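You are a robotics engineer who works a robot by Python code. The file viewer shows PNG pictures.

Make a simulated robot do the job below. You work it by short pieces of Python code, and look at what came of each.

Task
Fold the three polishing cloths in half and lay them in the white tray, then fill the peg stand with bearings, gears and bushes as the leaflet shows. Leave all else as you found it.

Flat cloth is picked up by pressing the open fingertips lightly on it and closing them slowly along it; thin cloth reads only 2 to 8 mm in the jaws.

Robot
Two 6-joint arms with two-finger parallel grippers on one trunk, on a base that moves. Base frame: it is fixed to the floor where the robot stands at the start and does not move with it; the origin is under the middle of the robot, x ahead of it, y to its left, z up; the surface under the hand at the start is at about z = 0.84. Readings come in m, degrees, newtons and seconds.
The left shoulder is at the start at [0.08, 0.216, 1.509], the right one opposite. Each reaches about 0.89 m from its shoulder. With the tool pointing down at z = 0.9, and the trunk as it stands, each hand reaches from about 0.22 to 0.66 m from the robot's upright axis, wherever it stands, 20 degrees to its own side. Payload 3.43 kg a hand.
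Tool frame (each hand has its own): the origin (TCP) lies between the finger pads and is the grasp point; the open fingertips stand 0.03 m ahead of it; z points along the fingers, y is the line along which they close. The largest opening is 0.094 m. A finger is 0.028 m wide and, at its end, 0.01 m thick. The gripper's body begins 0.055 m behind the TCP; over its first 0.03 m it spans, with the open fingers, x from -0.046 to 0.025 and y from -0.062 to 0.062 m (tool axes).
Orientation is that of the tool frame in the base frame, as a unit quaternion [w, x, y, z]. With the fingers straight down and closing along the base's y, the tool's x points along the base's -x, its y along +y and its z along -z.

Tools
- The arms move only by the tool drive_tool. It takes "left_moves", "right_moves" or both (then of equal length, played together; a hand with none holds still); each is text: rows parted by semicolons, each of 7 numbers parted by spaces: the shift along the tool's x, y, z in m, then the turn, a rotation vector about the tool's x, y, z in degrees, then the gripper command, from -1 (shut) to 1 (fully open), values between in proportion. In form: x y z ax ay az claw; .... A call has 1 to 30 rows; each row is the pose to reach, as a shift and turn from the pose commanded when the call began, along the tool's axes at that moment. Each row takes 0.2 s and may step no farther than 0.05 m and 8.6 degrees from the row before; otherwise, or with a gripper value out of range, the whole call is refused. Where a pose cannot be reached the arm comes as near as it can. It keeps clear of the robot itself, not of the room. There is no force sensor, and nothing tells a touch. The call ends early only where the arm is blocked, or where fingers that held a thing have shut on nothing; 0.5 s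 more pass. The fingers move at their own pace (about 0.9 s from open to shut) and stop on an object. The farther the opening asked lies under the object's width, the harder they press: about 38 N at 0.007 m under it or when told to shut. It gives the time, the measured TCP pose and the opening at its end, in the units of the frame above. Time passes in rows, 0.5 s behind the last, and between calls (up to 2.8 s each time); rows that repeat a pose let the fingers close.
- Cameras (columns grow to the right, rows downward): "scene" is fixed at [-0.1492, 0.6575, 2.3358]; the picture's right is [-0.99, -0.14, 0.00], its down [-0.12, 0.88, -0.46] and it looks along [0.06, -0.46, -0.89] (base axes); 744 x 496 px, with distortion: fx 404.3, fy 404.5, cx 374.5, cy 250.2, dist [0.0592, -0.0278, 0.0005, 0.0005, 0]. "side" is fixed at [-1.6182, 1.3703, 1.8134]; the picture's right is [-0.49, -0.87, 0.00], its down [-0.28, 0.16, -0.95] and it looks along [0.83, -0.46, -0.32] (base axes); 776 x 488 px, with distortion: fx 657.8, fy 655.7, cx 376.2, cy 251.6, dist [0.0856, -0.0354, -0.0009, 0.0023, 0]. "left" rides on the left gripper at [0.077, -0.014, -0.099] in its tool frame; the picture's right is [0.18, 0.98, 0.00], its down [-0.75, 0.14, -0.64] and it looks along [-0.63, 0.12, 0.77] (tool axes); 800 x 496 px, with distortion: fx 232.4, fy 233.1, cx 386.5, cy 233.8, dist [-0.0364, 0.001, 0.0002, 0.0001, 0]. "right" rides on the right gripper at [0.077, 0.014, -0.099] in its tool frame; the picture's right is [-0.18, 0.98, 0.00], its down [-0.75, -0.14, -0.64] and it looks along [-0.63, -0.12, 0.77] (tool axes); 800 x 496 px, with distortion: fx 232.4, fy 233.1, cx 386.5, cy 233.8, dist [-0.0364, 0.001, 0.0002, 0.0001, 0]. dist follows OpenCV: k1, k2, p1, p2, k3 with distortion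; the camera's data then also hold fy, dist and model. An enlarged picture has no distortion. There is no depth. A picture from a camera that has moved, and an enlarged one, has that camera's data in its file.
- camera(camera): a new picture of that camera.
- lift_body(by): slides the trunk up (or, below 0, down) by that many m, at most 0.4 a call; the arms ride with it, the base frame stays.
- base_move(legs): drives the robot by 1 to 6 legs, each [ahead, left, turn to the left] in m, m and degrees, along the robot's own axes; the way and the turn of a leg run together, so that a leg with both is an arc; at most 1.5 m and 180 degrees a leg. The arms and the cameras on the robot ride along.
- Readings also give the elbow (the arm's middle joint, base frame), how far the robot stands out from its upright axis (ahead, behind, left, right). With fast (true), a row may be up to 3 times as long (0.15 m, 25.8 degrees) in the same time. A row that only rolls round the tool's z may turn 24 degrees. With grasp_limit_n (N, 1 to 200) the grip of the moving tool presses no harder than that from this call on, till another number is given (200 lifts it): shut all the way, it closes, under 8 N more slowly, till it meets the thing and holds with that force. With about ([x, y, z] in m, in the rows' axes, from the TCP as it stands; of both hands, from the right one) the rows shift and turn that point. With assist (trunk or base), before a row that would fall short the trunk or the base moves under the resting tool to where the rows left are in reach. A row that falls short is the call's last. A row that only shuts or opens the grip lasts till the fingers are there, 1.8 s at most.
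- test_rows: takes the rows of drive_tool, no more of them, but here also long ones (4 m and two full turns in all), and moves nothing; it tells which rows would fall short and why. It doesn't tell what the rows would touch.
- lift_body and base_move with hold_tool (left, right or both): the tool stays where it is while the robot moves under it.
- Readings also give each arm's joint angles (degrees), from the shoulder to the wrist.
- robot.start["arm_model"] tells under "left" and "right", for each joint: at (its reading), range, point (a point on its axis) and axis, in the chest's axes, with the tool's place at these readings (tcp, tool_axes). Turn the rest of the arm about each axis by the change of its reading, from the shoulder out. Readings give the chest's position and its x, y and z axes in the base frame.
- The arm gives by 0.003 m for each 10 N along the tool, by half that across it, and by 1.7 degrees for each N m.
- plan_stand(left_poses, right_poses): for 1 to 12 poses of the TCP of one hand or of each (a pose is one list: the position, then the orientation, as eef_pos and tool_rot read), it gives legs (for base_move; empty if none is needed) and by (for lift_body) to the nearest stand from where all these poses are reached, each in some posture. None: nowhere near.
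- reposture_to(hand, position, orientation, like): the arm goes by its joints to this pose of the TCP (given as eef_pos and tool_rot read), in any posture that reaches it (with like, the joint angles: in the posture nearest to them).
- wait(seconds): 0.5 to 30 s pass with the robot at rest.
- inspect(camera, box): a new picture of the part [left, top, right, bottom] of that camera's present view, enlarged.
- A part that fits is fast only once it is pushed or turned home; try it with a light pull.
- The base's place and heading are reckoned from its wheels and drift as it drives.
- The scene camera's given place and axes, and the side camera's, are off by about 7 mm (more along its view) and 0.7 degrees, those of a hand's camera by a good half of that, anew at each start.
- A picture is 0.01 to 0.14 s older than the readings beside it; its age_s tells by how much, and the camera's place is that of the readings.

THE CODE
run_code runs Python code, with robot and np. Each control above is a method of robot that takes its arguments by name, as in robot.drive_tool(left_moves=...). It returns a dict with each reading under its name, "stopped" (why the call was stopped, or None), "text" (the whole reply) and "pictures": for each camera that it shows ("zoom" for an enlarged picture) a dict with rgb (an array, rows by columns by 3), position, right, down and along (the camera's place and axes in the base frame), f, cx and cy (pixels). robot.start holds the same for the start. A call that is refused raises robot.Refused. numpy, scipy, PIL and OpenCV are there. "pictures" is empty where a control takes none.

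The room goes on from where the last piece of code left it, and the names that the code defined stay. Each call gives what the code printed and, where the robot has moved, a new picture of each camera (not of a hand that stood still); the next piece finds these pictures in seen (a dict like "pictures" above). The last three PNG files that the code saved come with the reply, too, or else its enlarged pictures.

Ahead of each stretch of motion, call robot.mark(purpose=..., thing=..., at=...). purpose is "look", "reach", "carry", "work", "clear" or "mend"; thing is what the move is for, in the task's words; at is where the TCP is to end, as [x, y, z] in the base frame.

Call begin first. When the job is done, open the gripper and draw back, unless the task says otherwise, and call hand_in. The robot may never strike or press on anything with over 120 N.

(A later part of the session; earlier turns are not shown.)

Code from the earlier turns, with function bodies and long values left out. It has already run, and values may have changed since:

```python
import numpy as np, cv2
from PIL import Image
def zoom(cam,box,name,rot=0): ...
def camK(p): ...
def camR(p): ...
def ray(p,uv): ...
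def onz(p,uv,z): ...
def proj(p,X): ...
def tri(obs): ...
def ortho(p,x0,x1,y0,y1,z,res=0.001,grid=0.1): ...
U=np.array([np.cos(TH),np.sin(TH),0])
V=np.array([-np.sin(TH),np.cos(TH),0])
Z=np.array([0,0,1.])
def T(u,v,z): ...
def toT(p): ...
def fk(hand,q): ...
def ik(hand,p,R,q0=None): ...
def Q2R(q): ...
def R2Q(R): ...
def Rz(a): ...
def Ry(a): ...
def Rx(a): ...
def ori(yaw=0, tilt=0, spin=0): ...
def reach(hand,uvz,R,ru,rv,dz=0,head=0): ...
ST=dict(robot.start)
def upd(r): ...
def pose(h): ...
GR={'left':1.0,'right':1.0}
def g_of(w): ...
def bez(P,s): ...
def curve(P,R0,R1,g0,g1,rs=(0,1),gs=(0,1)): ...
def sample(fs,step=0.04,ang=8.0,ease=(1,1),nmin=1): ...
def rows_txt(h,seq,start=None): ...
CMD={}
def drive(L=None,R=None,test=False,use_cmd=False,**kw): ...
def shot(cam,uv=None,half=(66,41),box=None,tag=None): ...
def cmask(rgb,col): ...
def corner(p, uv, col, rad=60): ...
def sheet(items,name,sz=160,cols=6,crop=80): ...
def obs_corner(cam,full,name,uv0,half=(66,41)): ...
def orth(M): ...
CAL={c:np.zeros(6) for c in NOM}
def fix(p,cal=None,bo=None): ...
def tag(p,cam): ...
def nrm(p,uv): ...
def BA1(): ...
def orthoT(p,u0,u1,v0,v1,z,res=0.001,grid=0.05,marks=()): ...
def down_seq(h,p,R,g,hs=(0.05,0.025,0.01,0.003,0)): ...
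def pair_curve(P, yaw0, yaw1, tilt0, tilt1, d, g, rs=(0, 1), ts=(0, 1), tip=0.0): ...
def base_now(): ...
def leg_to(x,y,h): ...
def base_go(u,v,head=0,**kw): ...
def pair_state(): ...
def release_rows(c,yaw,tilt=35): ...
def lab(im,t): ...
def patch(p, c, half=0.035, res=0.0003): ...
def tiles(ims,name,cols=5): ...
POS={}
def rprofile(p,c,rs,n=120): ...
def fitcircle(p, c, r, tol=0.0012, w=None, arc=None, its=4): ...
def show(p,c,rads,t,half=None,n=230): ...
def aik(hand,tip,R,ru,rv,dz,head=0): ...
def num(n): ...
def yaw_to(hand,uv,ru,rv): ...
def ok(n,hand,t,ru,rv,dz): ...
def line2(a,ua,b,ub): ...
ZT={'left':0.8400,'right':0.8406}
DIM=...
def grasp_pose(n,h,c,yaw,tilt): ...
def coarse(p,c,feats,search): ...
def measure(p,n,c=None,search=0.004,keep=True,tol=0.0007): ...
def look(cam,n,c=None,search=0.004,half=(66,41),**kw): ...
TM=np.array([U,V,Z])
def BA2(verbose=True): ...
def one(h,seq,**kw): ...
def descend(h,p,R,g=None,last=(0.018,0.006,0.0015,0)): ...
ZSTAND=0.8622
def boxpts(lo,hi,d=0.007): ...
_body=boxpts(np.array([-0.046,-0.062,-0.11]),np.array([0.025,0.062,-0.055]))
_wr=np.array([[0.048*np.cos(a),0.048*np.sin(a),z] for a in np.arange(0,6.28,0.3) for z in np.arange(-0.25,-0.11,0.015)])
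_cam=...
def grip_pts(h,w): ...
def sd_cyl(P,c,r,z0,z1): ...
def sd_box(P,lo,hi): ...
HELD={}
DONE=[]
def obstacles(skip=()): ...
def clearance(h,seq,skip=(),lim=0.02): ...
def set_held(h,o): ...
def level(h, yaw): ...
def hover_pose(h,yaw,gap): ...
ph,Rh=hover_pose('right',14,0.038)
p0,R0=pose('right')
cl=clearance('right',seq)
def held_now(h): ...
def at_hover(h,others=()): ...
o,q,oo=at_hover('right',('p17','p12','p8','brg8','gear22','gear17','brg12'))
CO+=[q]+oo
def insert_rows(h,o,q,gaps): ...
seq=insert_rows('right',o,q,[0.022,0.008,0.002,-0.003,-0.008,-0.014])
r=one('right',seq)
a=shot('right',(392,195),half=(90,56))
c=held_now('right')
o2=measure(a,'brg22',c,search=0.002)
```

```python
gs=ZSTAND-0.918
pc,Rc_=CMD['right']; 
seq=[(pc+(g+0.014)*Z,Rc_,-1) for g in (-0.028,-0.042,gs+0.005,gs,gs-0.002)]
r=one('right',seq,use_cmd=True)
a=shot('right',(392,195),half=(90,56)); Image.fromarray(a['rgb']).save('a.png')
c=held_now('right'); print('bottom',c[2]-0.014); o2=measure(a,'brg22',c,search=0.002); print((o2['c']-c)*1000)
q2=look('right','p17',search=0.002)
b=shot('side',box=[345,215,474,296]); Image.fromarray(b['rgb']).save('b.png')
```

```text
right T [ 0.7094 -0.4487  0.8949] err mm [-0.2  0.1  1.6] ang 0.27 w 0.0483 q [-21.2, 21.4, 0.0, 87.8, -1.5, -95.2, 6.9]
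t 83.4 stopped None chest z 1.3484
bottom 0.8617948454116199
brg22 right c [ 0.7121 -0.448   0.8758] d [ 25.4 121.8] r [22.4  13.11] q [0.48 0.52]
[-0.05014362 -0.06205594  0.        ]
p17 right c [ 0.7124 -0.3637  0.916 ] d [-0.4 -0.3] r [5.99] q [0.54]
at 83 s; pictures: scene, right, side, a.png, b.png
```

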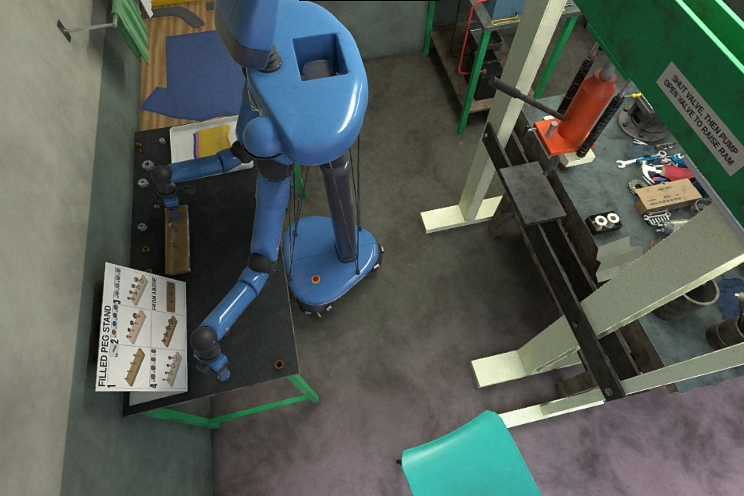

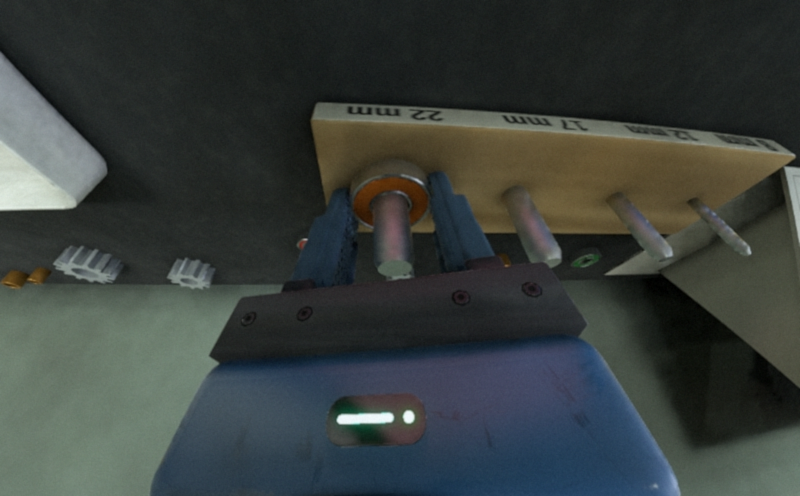

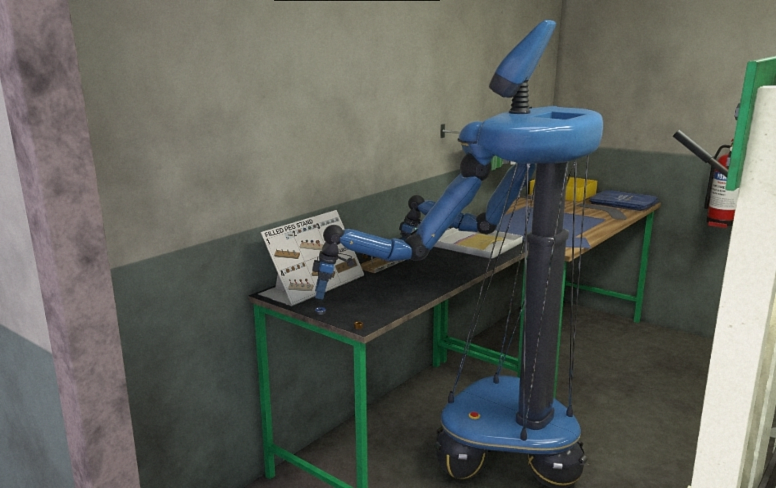

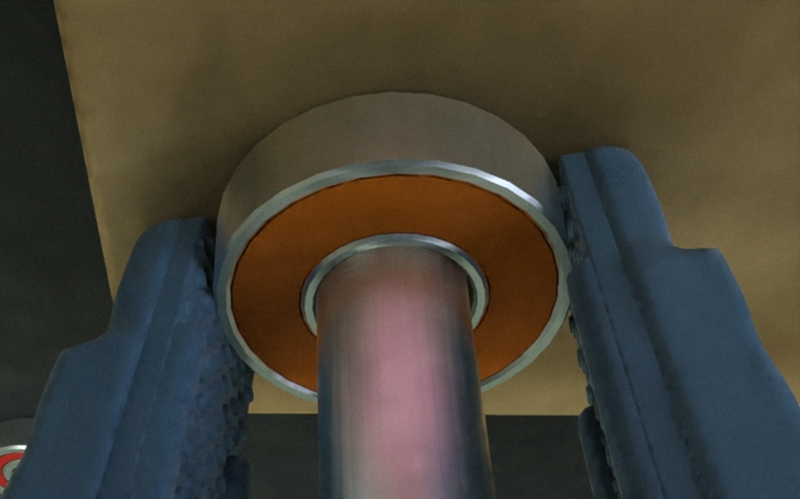

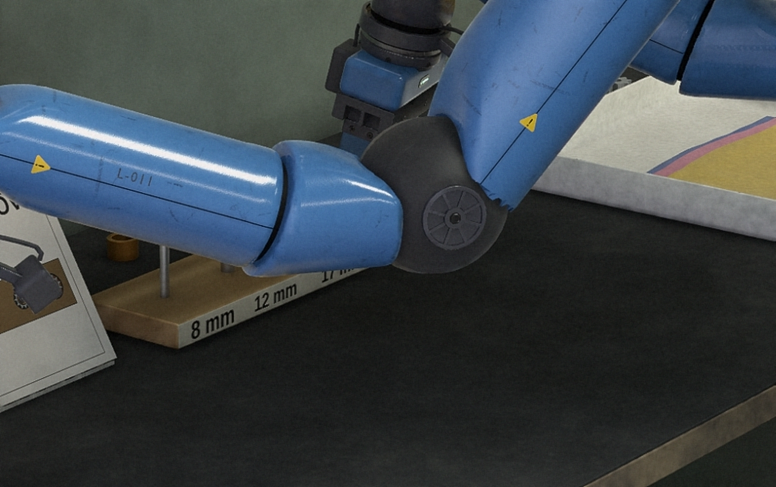

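```python
def release(h,label,rise=None,extra=0.010):
    H=HELD[h]; n=H['n']; c=held_now(h); pg=POS['p%d'%num(n)]
    p0,R0=pose(h); pc,Rc=CMD[h]; g=g_of(DIM[n][0]+extra)
    tipz=toT(p0+0.03*R0[:,2])[2]; rise=pg[2]+0.018-tipz if rise is None else rise
    b=np.array([pc[0],pc[1],p0[2]])
    zs=[0.006,0.022]+([ (0.022+rise)/2+0.004 ] if rise>0.045 else [])+[rise]
    seq=[(pc,Rc,g)]+[(b+z*Z,Rc,g) for z in zs]
    robot.mark(purpose='clear',thing=label,at=[float(x) for x in seq[-1][0]])
    r=one(h,seq,use_cmd=True)
    POS[n]=np.array([pg[0],pg[1],c[2]]); DONE.append(n); del HELD[h]
    return r
def grasp_pose(n,h,c,yaw,tilt):
    R=ori(yaw,tilt); t=np.radians(tilt); brg=n.startswith('brg')
    cl=0.0011 if brg else 0.003
    ztip=ZT[h]+cl+0.013*np.sin(t); zm=(ztip+ZT[h]+DIM[n][1])/2
    fw=Rz(yaw)@U
    dx={'brg8':0.006,'brg12':0.005,'brg17':0.004}.get(n,0.003 if n.startswith('bush') else 0.001)*min(1,tilt/12)
    tip=T(c[0],c[1],ztip)+fw*((zm-ztip)*np.tan(t)+dx)
    return tip-0.03*R[:,2],R
BT=toT(np.array(ST['chest position'])); NOW=(BT[0],BT[1],BT[2]-1.5084,0.13)
def check_reach(n,h,ya,yb,tilt,gap=0.025):
    g,R=grasp_pose(n,h,POS[n],ya,tilt); off=R.T@(T(*POS[n])-g); pg=POS['p%d'%num(n)]; Rb=ori(yb,tilt)
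    seat=ZSTAND+(0 if n.startswith('brg') else DIM['brg%d'%num(n)][1]+(0 if n.startswith('gear') else 0.018))
    for nm,p,R_ in (('pick',g,R),('pick+',g+0.07*Z,R),('hover',T(pg[0],pg[1],pg[2]+gap+DIM[n][1])-Rb@off,Rb),('seat',T(pg[0],pg[1],seat+DIM[n][1])-Rb@off,Rb)):
        print(' ',nm,*reach(h,toT(p),R_,*NOW))
def reach_rows(h,n,yaw,tilt,margin=0.016,via=(),up=0.05,step=0.04,rs=(0,0.85)):
    g,R=grasp_pose(n,h,POS[n],yaw,tilt); p0,R0=pose(h); go=g_of(DIM[n][0]+margin)
    P=[p0]+list(via)+[g+(up+0.03)*Z,g+up*Z,g+0.014*Z]
    seq=sample([curve(P,R0,R,GR[h],go,rs=rs,gs=(0,0.4))],step=step,ease=(1,0))[0]
    seq+=[(g+0.004*Z,R,go),(g,R,go)]
    return seq,g,R
r=release('right','orange bearing (22 mm)')
check_reach('brg8','right',12,22,15,0.02)
seq,g,R=reach_rows('right','brg8',12,15); print(len(seq)); clearance('right',seq,skip=('brg8',))
o=look('right','brg22',search=0.003)
```

```text
right T [ 0.7095 -0.4489  0.9652] err mm [-0.1 -0.2  0.1] ang 0.24 w 0.0602 q [-21.3, 24.9, 0.0, 95.6, -1.7, -106.5, 6.6]
t 85.5 stopped None chest z 1.3483
  pick [-11.  31.   0.  68.   0. -84.  -1.] 0.0 [ 0.431 -0.593  1.058]
  pick+ [-11.  33.   0.  77.   0. -96.  -1.] 0.0 [ 0.44  -0.591  1.065]
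  hover [-42.  46.   0.  57.  -5. -89.  20.] 0.0 [ 0.428 -0.442  1.125]
  seat [-42.  46.   0.  45.  -5. -77.  21.] 0.0 [ 0.427 -0.443  1.124]
7
right clearance mm: {'fing-p22': (np.float64(9.6), 1), 'fing-stand': (np.float64(17.9), 6)}
brg22 right c [ 0.7125 -0.4478  0.8758] d [0.1 0.6] r [22.33 13.23] q [0.81 0.68]
at 85 s; pictures: scene, right, side, 266_zoom.png
```

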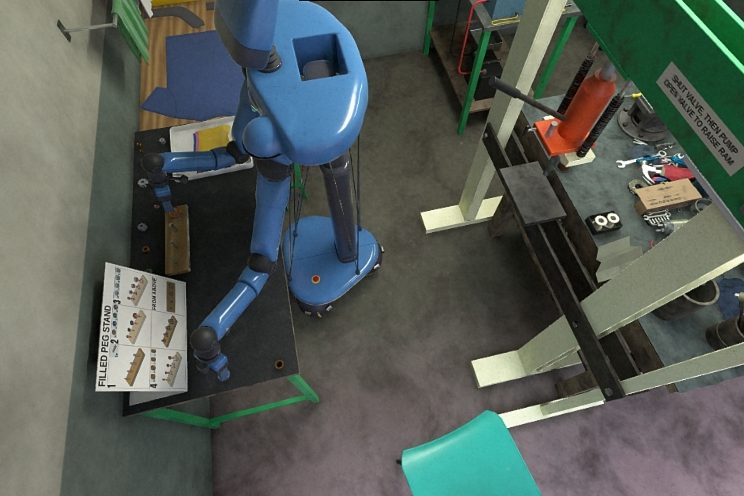

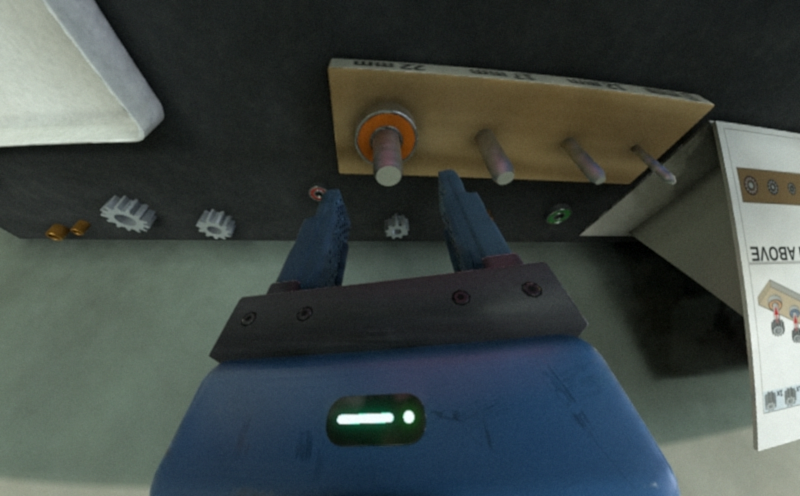

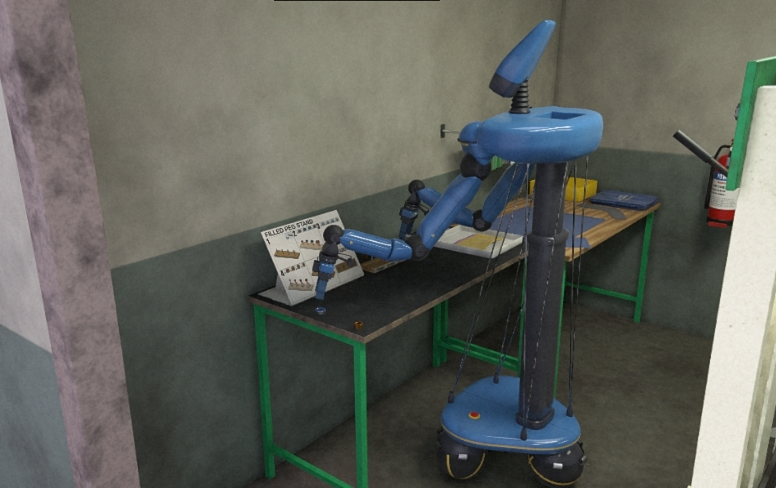

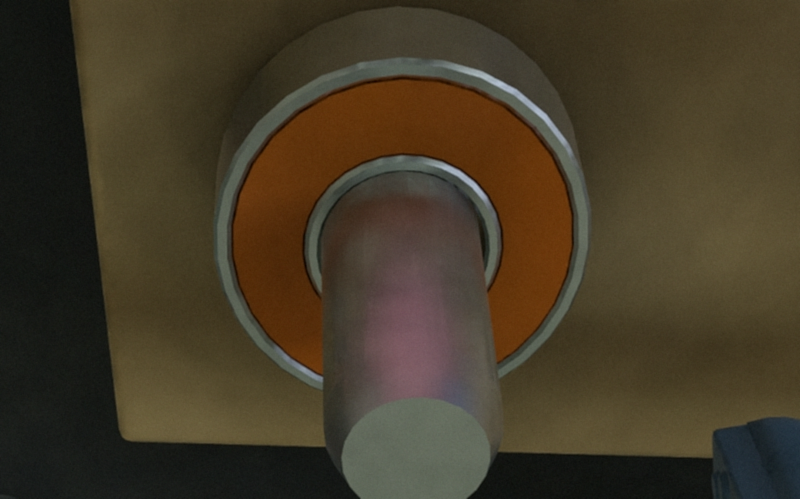

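```python
NAME={'brg22':'orange bearing (22 mm)','brg17':'blue bearing (17 mm)','brg12':'green bearing (12 mm)','brg8':'red bearing (8 mm)'}
for k in (8,12,17,22): NAME['gear%d'%k]='gear (%d mm)'%k; NAME['bush%d'%k]='bush (%d mm)'%k
def pick(h,n,seq,g,R,force=20,lim=0.006):
    cl=clearance(h,seq,skip=(n,)); seq=seq+[(g,R,-1)]
    r=one(h,seq,test=True)
    if cl<lim or 'every row' not in r['text']: print('NOT MOVED'); return None
    robot.mark(purpose='reach',thing=NAME[n],at=[float(x) for x in g])
    r=one(h,seq,grasp_limit_n=force)
    o=look(h,n,search=0.004,half=(76,47) if DIM[n][0]>0.045 else (66,41)); set_held(h,o)
    tiles([o['p']['rgb'],o['img']],'a.png',2)
    return o
p0,_=pose('right')
seq,g,R=reach_rows('right','brg8',12,13,via=[p0+0.03*U-0.03*V+0.008*Z],step=0.032)
o=pick('right','brg8',seq,g,R,force=15)
```

```text
right clearance mm: {'fing-p22': (np.float64(15.0), 1), 'fing-stand': (np.float64(18.7), 7)}
every row is in reach
right T [ 0.7966 -0.5183  0.8738] err mm [-0.5  0.2 -0.1] ang 0.36 w 0.021 q [-11.2, 32.9, 0.0, 65.6, 0.3, -85.6, -0.8]
t 88.9 stopped None chest z 1.3483
brg8 right c [ 0.7974 -0.5181  0.8473] d [-0.1  0.3] r [8.79 5.93] q [0.72 0.64]
in hand [ 5.1 -0.1 26. ]
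at 89 s; pictures: scene, right, side, a.png
```

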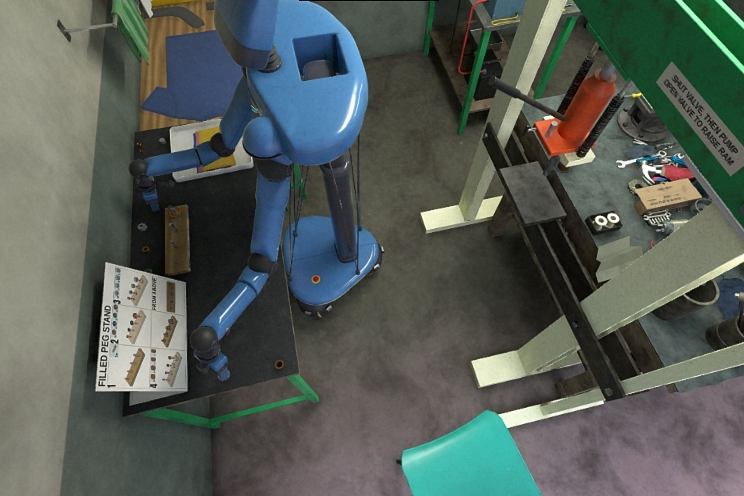

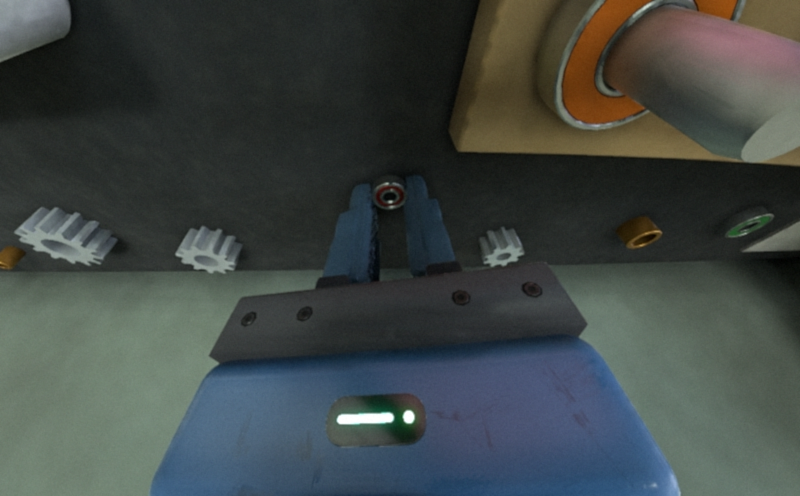

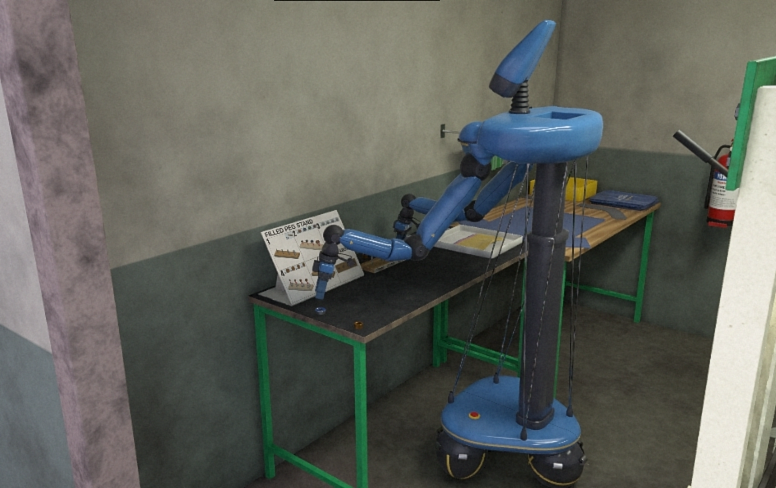

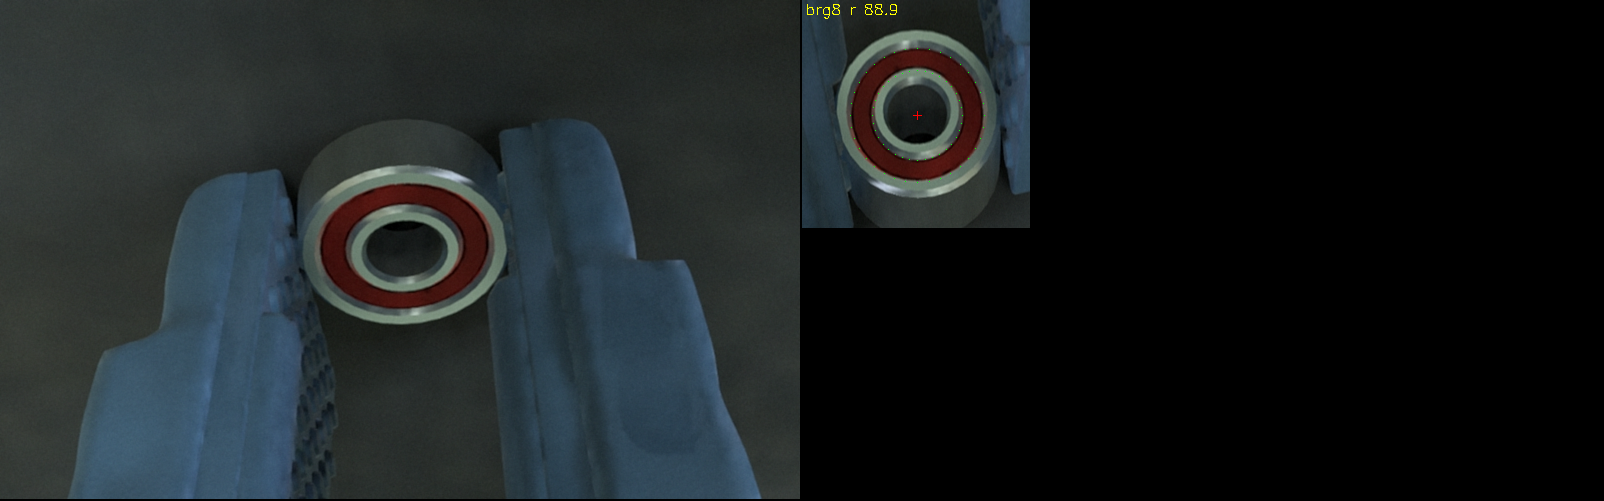

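```python
o=measure(o['p'],'brg8',[0.7974,-0.5181,0.8470],search=0.002); set_held('right',o)
POS['p8']=np.array([0.7137,-0.2100,0.912])
def carry(h,yaw,gap,via=None,step=0.038,lim=0.006,top=0.025,rs=(0.1,0.95),go=True):
    n=HELD[h]['n']; ph,Rh=hover_pose(h,yaw,gap); p0,R0=pose(h); zt=ph[2]+top
    if via is None: via=[np.r_[p0[:2],zt-0.02],np.r_[p0[:2],zt+0.012],np.r_[(p0[:2]+ph[:2])/2,zt],np.r_[ph[:2],zt-0.005]]
    seq=sample([curve([p0]+via+[ph],R0,Rh,-1,-1,rs=rs)],step=step)[0]; print(len(seq),'rows')
    cl=clearance(h,seq); r=one(h,seq,test=True)
    if cl<lim or 'every row' not in r['text'] or not go: print('NOT MOVED'); return False
    seat=seat_z(n)
    robot.mark(purpose='carry',thing=NAME[n],at=[float(x) for x in ph-(POS['p%d'%num(n)][2]+gap-seat)*Z])
    r=one(h,seq); return r['stopped'] is None
def seat_z(n): return ZSTAND+(0 if n.startswith('brg') else DIM['brg%d'%num(n)][1]+(0 if n.startswith('gear') else 0.018))
if carry('right',22,0.02): o,q,oo=at_hover('right',('p12','brg12'))
```

```text
brg8 right c [ 0.7977 -0.5181  0.847 ] d [0.2 0.3] r [8.81 5.95] q [0.72 0.62]
in hand [ 4.9 -0.1 26.4]
12 rows
right clearance mm: {}
every row is in reach
right T [ 0.7141 -0.2093  0.9646] err mm [ 1.4  1.1 -1.2] ang 0.27 w 0.021 q [-41.8, 48.2, 0.0, 53.9, -4.3, -90.1, 19.7]
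t 91.8 stopped None chest z 1.3483
brg8 right c [ 0.7152 -0.2089  0.9378] d [-82.2 309.5] r [8.75 6.21] q [0.59 0.74]
   slip mm [0.14 0.08 0.  ] dr -0.067
p8 right c [ 0.7131 -0.2103  0.912 ] d [-0.6 -0.3] r [1.51] q [0.92]
   peg - part mm [-2.12 -1.36]
p12 right c [ 0.7126 -0.2829  0.9142] d [-0.5  0.6] r [3.49] q [0.97]
brg12 right c [ 0.8274 -0.203   0.85  ] d [-0.7  0.5] r [13.39  8.46] q [0.44 0.43]
at 92 s; pictures: scene, right, side, a.png, b.png
```

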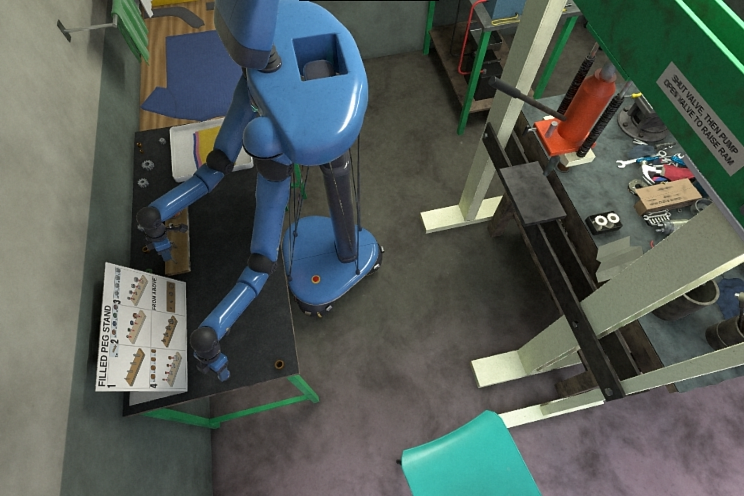

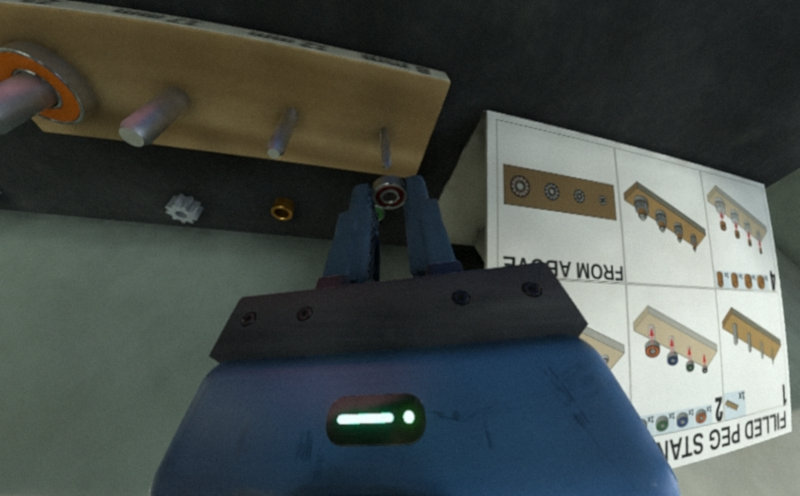

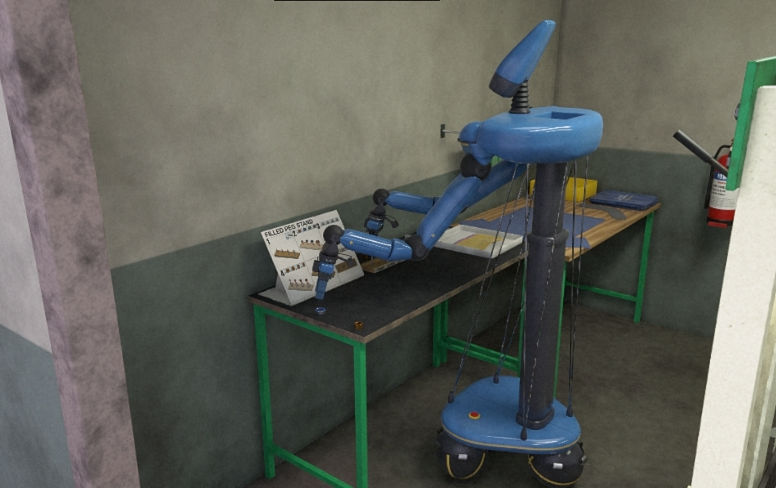

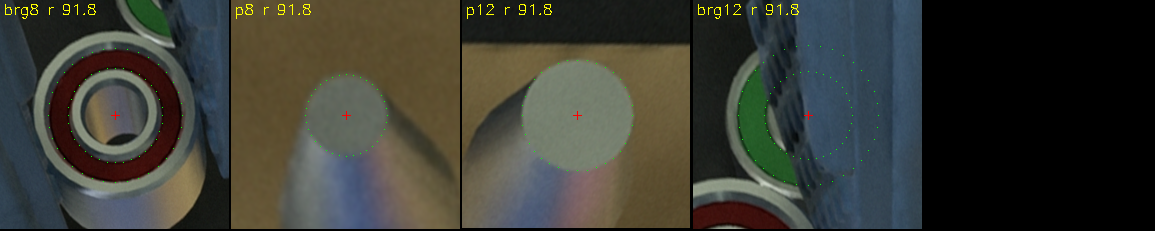

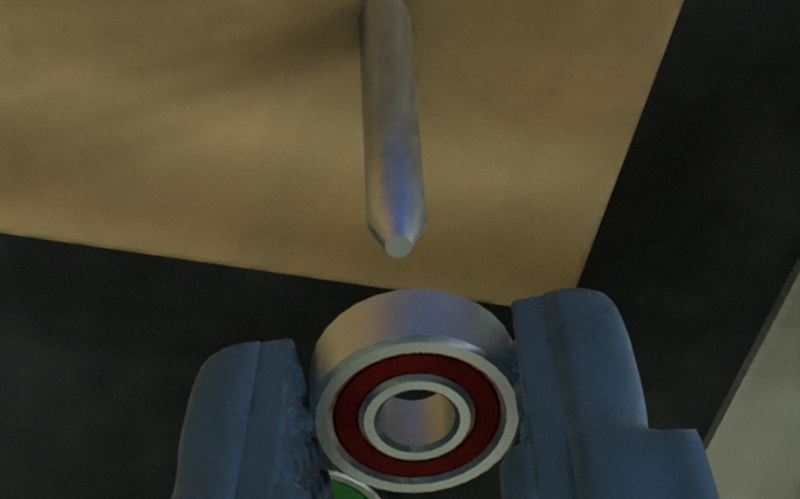

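```python
CO+=[q,oo[0]]
_P={k:v.copy() for k,v in POS.items()}; _C={k:v.copy() for k,v in CAL.items()}
BA2(False); print({k:POS[k].round(4) for k in('p8','p12','p17','p22')})
for n in DONE: POS[n]=_P[n]
o=measure(o['p'],'brg8',o['c'],search=0.001); q=measure(q['p'],'p8',search=0.002,tol=0.0005)
def insert(h,o,q,press=0.0018):
    n=HELD[h]['n']; gs=seat_z(n)-q['c'][2]; g0=o['c'][2]-DIM[n][1]-q['c'][2]
    gaps=([0.02] if g0>0.03 else [])+[0.009,0.003,-0.002,-0.007]
    k=int(np.ceil((-0.007-(gs+0.004))/0.012)); gaps+=list(np.linspace(-0.007,gs+0.004,k+1)[1:])+[gs,gs-press]
    r=one(h,insert_rows(h,o,q,gaps))
    c=held_now(h); print('bottom - seat mm %.2f'%((c[2]-DIM[n][1]-seat_z(n))*1000))
    a=shot(h,(392,205),half=(90,56)); Image.fromarray(a['rgb']).save('c.png')
    return a
if np.linalg.norm((q['c']-o['c'])[:2])<0.004 and abs(POS['p8'][2]-0.912)<0.001: a=insert('right',o,q)
```

```text
cost 2485.3 657 286
left [ 0.3 -1.8 -5.3] [-0.08  0.56 -0.28] sd [0.8 0.9 0.5]
right [ 1.  -0.7 -0.2] [0.15 0.33 0.07] sd [0.8 0.9 0.6]
scene [ 3.  -2.   0.7] [ 0.13 -0.2  -0.17] sd [4.8 4.9 5. ]
side [ 1.  -2.2  0.8] [ 0.33 -0.51 -0.12] sd [5.7 5.  5.5]
{'p8': array([ 0.7132, -0.2091,  0.9121]), 'p12': array([ 0.7128, -0.2819,  0.9141]), 'p17': array([ 0.7125, -0.3616,  0.9161]), 'p22': array([ 0.7119, -0.4465,  0.9181])}
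brg8 right c [ 0.7153 -0.2077  0.9378] d [-81.8 308.8] r [8.63 6.22] q [0.59 0.75]
p8 right c [ 0.713  -0.2091  0.9121] d [-0.2  0. ] r [1.51] q [0.92]
right T [ 0.712  -0.211   0.8956] err mm [ 0.2 -0.3  1.4] ang 0.21 w 0.021 q [-41.8, 47.8, 0.0, 42.1, -4.4, -78.0, 20.6]
t 94.0 stopped None chest z 1.3484
bottom - seat mm -0.40
at 94 s; pictures: scene, right, side, c.png
```

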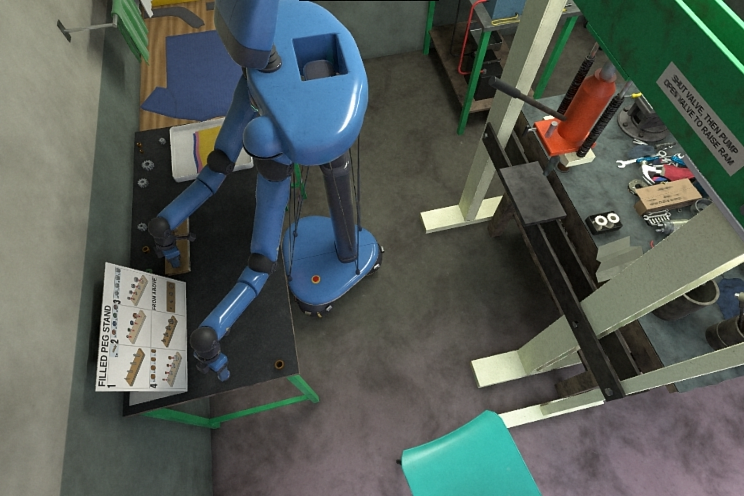

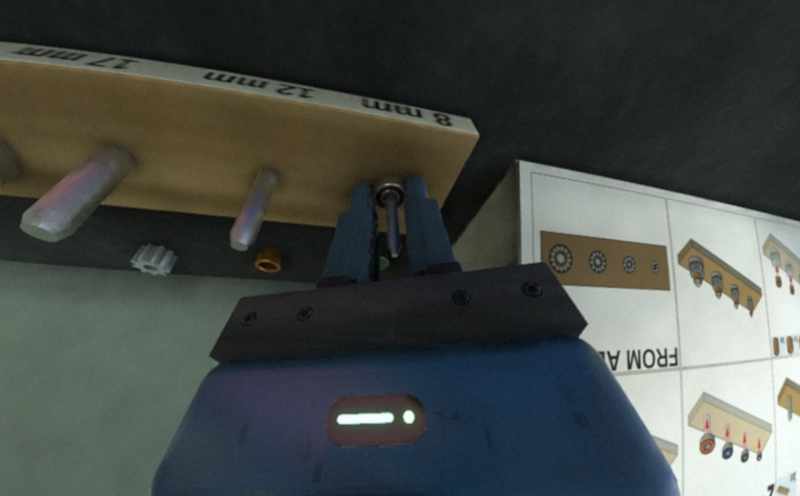

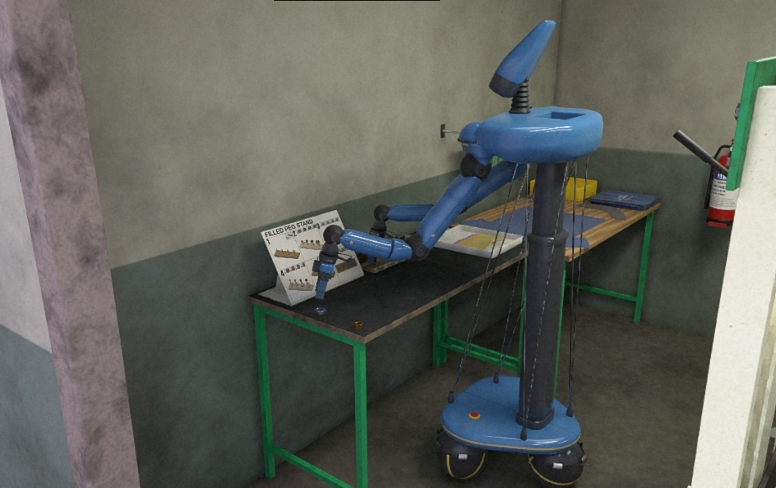

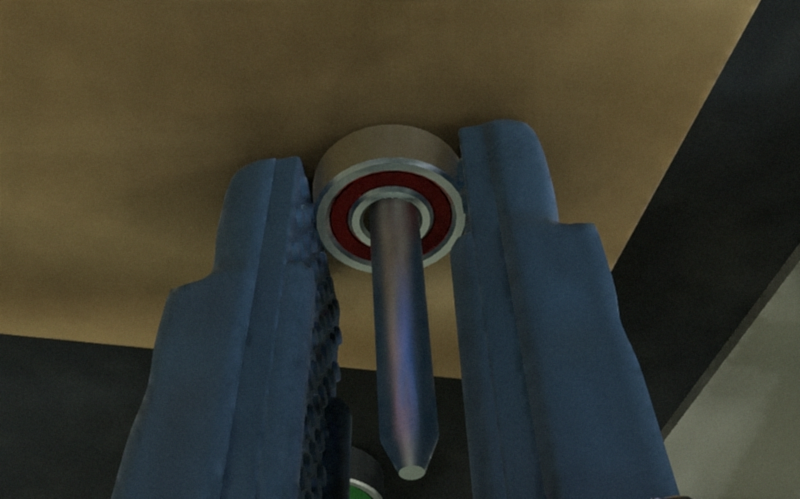

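```python
CAL.update(_C); POS.update(_P); POS['p8']=np.array([0.7135,-0.2102,0.912])
def release(h,park=None,extra=0.010,go=True,lim=0.006):
    H=HELD[h]; n=H['n']; c=held_now(h); pg=POS['p%d'%num(n)]
    p0,R0=pose(h); pc,Rc=CMD[h]; g=g_of(DIM[n][0]+extra)
    tipz=toT(p0+0.03*R0[:,2])[2]; rise=max(0.018,max(pg[2]+0.018,0.934)-tipz)
    b=np.array([pc[0],pc[1],p0[2]])
    zs=[0.006,0.022]+([(0.022+rise)/2+0.004] if rise>0.052 else [])+[rise]
    seq=[(pc,Rc,g)]+[(b+z*Z,Rc,g) for z in zs]
    if park is not None:
        pp,Rp,gp,via=park; top=b+rise*Z
        more=sample([curve([top,top+0.03*Z]+via+[pp],Rc,Rp,g,gp,rs=(0.1,1),gs=(0.3,0.8))],step=0.045,ang=8.2,ease=(1,1))[0]
        seq+=more
    keep=POS[n].copy(); HH=HELD.pop(h); POS[n]=np.array([pg[0],pg[1],seat_z(n)+DIM[n][1]])
    cl=clearance(h,seq,skip=(n,'stand','brg%d'%num(n),'gear%d'%num(n) if n.startswith('bush') else n,'p%d'%num(n))); r=one(h,seq,test=True,use_cmd=True); print(len(seq),'rows')
    if cl<lim or 'every row' not in r['text'] or not go:
        HELD[h]=HH; POS[n]=keep; print('NOT MOVED'); return False
    robot.mark(purpose='clear',thing=NAME[n],at=[float(x) for x in seq[-1][0]])
    r=one(h,seq,use_cmd=True); DONE.append(n)
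    return True
def park_over(h,n,yaw,tilt,up=0.06,margin=0.016,via=None):
    g,R=grasp_pose(n,h,POS[n],yaw,tilt)
    return g+up*Z,R,g_of(DIM[n][0]+margin),([g+(up+0.07)*Z] if via is None else via)
check_reach('gear22','right',-5,14,15,0.038)
check_reach('brg17','left',45,-12,16,0.032)
ok_=release('right',park_over('right','gear22',-5,15))
if ok_: o=look('right','gear22',search=0.004); tiles([o['p']['rgb'],o['img']],'a.png',2)
```

```text
pick [ 12.  38.   0.  57.   2. -80.  -7.] 0.0 [ 0.462 -0.686  1.085]
  pick+ [ 12.  39.   0.  68.   2. -92.  -6.] 0.0 [ 0.466 -0.687  1.09 ]
  hover [ -21.   26.    0.   99.   -2. -110.    7.] 0.0 [ 0.394 -0.566  1.039]
  seat [-21.  21.   0.  91.  -2. -97.   7.] 0.0 [ 0.369 -0.575  1.024]
  pick [ 54.  30.   0.  70.   3. -84.  -9.] 0.0 [ 0.337 -0.032  1.052]
  pick+ [ 54.  32.   0.  80.   3. -96.  -9.] 0.0 [ 0.343 -0.024  1.059]
  hover [ -19.   24.    0.  100.   -2. -108.    6.] 0.0 [ 0.385 -0.261  1.032]
  seat [-19.  19.   0.  91.  -2. -94.   6.] 0.0 [ 0.359 -0.253  1.018]
right clearance mm: {}
every row is in reach
19 rows
right T [ 0.8272 -0.7555  0.9358] err mm [-0.6 -0.6 -0.1] ang 0.13 w 0.0648 q [11.8, 38.3, 0.0, 66.7, 1.8, -90.1, -6.5]
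t 98.7 stopped None chest z 1.3483
gear22 right c [ 0.8338 -0.7552  0.8578] d [0.9 0.2] r [10.89] q [0.98]
at 99 s; pictures: scene, right, side, a.png
```

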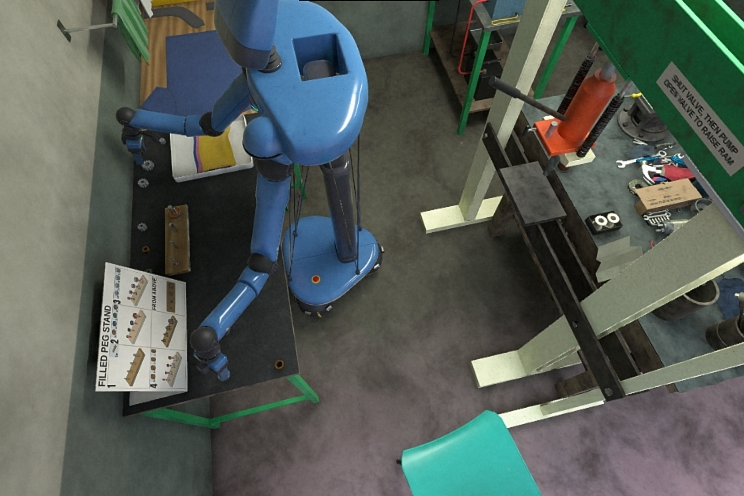

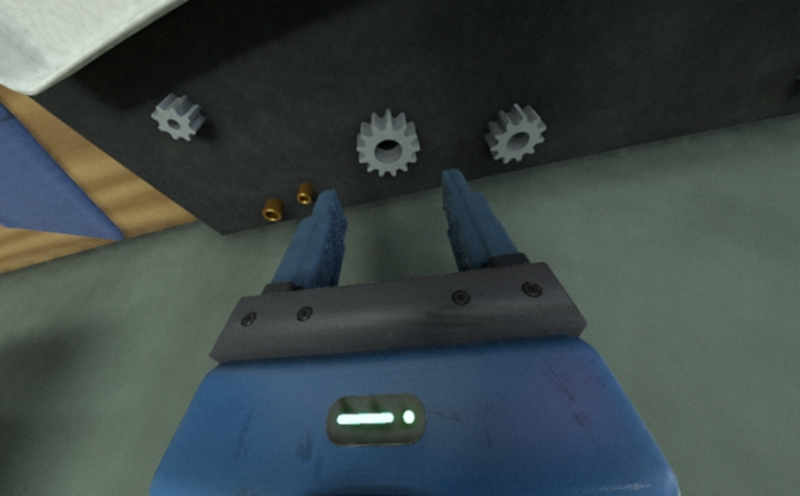

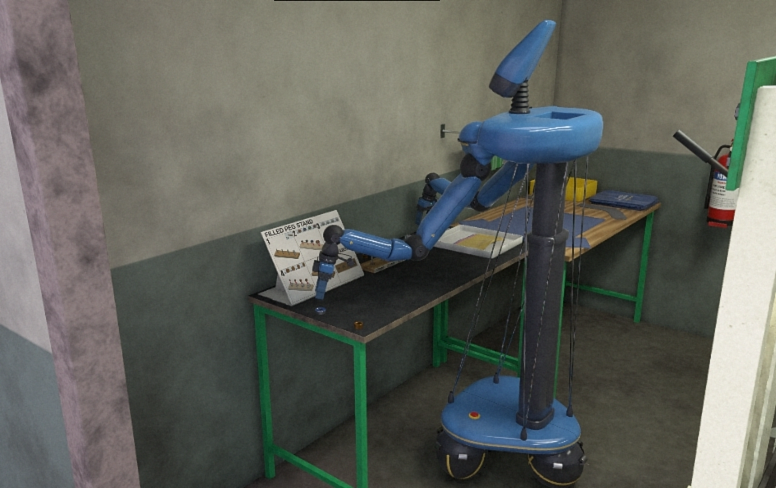

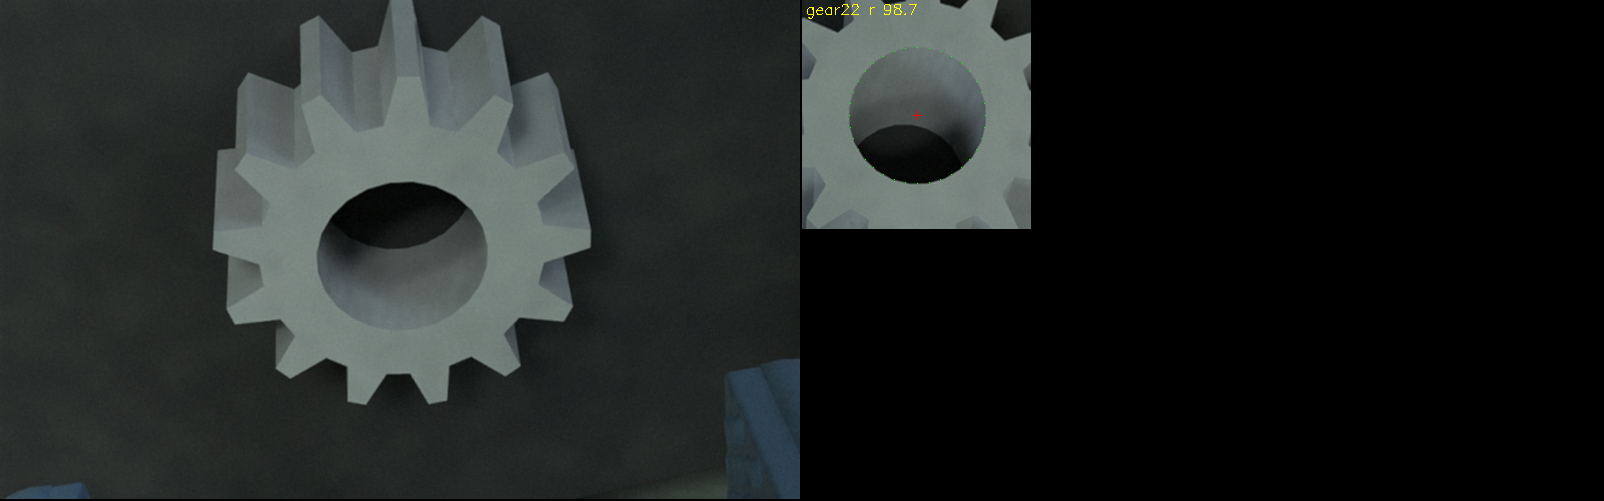

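```python
POS['gear22']=o['c'].copy()
for n in ('gear17','gear8','bush12','bush8'):
    x=look('right',n,search=0.004)
    if x['q'][0]>0.5: POS[n]=x['c'].copy()
x=look('left','brg17',search=0.004); POS['brg17']=x['c'].copy()
g,R=grasp_pose('brg17','left',POS['brg17'],45,15)
o=pick('left','brg17',descend('left',g,R),g,R,force=20)
```

```text
gear17 right c [ 0.8532 -0.6577  0.8579] d [0.8 0.2] r [8.4] q [0.79]
gear8 right c [ 0.7681 -0.8879  0.8576] d [0.7 0. ] r [3.92] q [0.92]
bush12 right c [ 0.872 -0.888  0.855] d [ 0.9 -0.1] r [5.88] q [0.87]
bush8 right c [ 0.8613 -0.8446  0.8551] d [ 1.  -0.1] r [3.92] q [0.96]
brg17 left c [0.5648 0.2699 0.852 ] d [0.1 0.4] r [17.33 10.55] q [0.99 0.74]
left clearance mm: {}
every row is in reach
left T [0.5628 0.2675 0.8729] err mm [-0.  -0.5 -0.5] ang 0.25 w 0.0381 q [54.3, 30.3, 0.0, 69.4, 2.2, -84.8, -9.4]
t 101.2 stopped None chest z 1.3483
brg17 left c [0.5646 0.2697 0.852 ] d [-0.1 -0.2] r [17.43 10.6 ] q [0.74 0.8 ]
in hand [ 2.6  0.2 20.9]
at 101 s; pictures: scene, left, side, a.png
```

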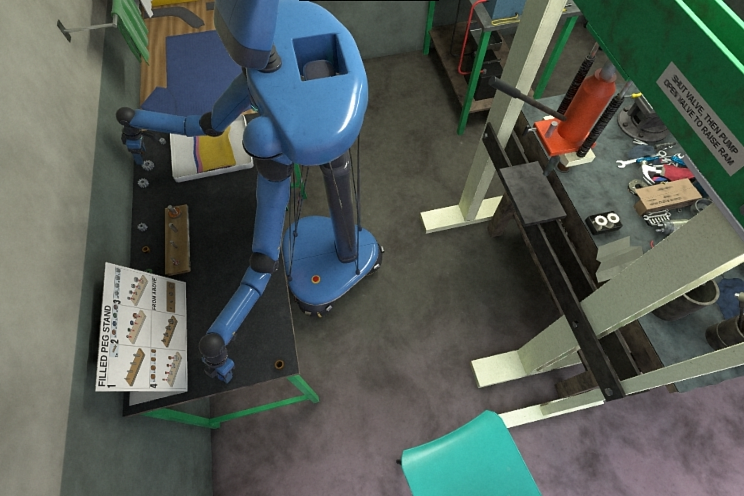

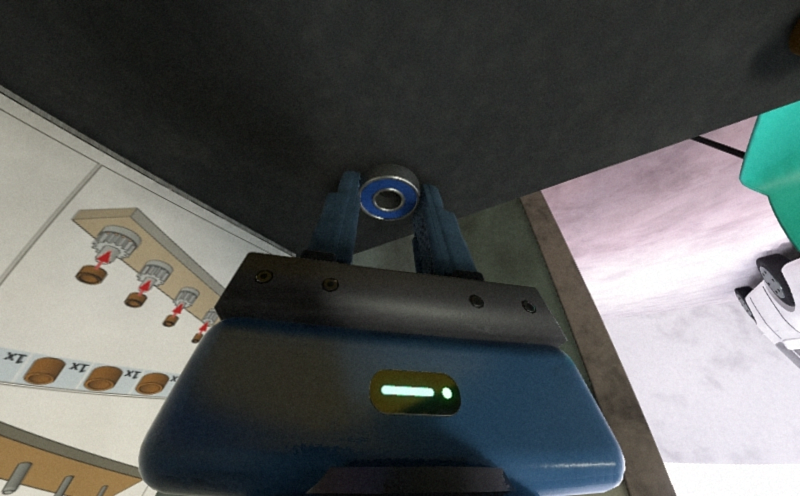

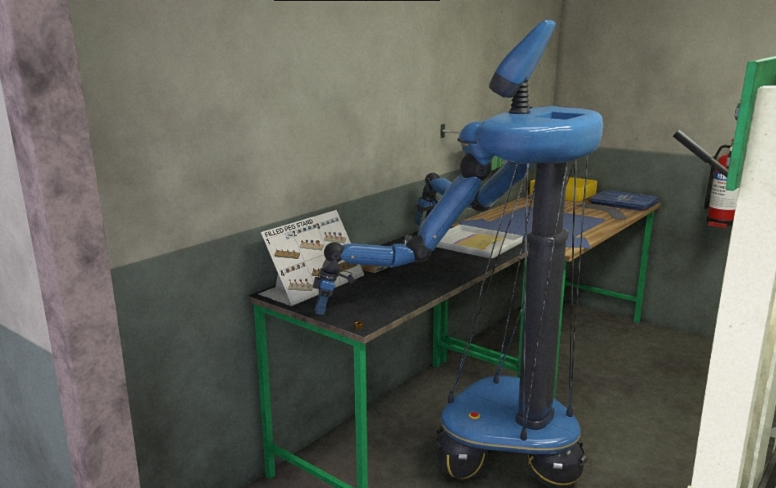

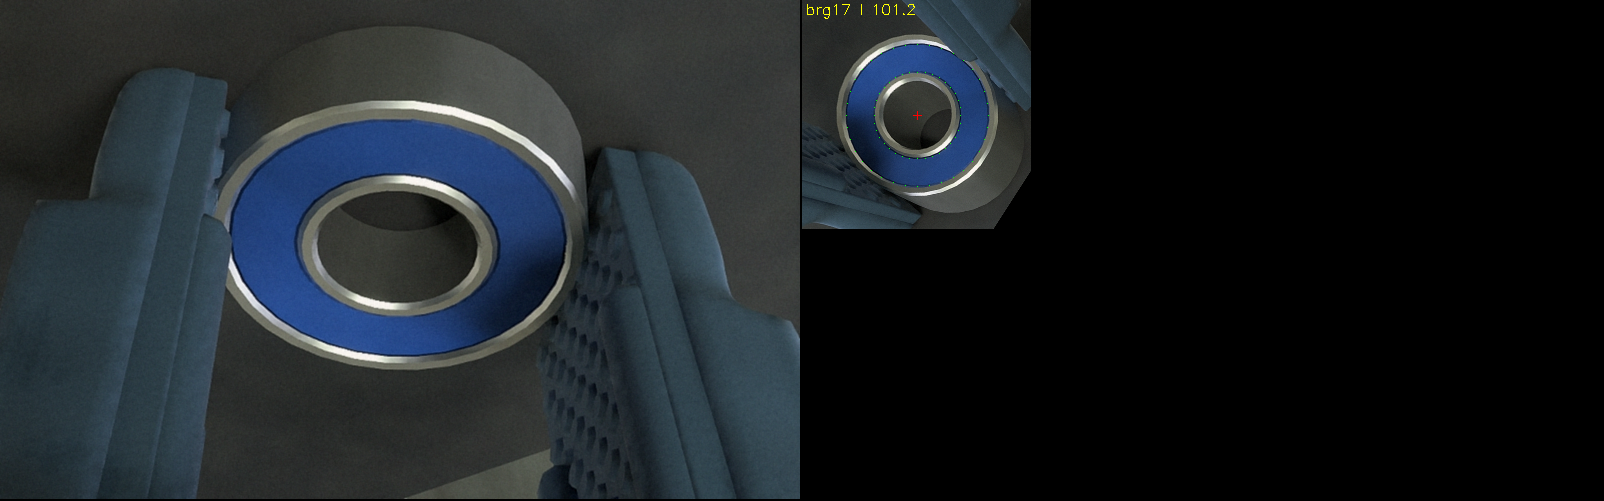

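```python
p0,_=pose('left')
via=[p0+0.07*Z,T(0.63,0.12,0.945),T(0.69,-0.10,0.975),T(0.705,-0.30,0.995)]
if carry('left',-12,0.032,via=via,step=0.043,rs=(0.03,0.97),lim=0.012): o,q,oo=at_hover('left',('p12','p22','brg12','gear12','bush17'))
```

```text
18 rows
left clearance mm: {}
every row is in reach
left T [ 0.7105 -0.3623  0.9835] err mm [0.5 0.8 2.6] ang 0.50 w 0.0381 q [-18.4, 24.3, 0.0, 99.9, -1.7, -109.0, 5.6]
t 105.4 stopped None chest z 1.3483
brg17 left c [ 0.7135 -0.3629  0.9626] d [ 148.8 -632.9] r [17.51 10.67] q [0.75 0.82]
   slip mm [ 0.1  -0.17  0.  ] dr 0.086
p17 left c [ 0.7129 -0.3639  0.916 ] d [ 0.1 -0.5] r [5.97] q [0.98]
   peg - part mm [-0.63 -0.97]
p12 left c [ 0.7131 -0.2843  0.9142] d [-0.1 -0.8] r [3.48] q [0.98]
p22 left c [ 0.7126 -0.4488  0.918 ] d [ 0.3 -0.4] r [8.48] q [0.82]
brg12 left c [ 0.8273 -0.2049  0.85  ] d [-0.8 -1.5] r [13.35  8.19] q [0.87 0.84]
gear12 left c [ 0.8514 -0.4239  0.8582] d [-2.1  0.2] r [5.92] q [0.33]
bush17 left c [ 0.8386 -0.3074  0.8557] d [1.8 2.2] r [8.33] q [0.32]
at 105 s; pictures: scene, left, side, a.png, b.png
```

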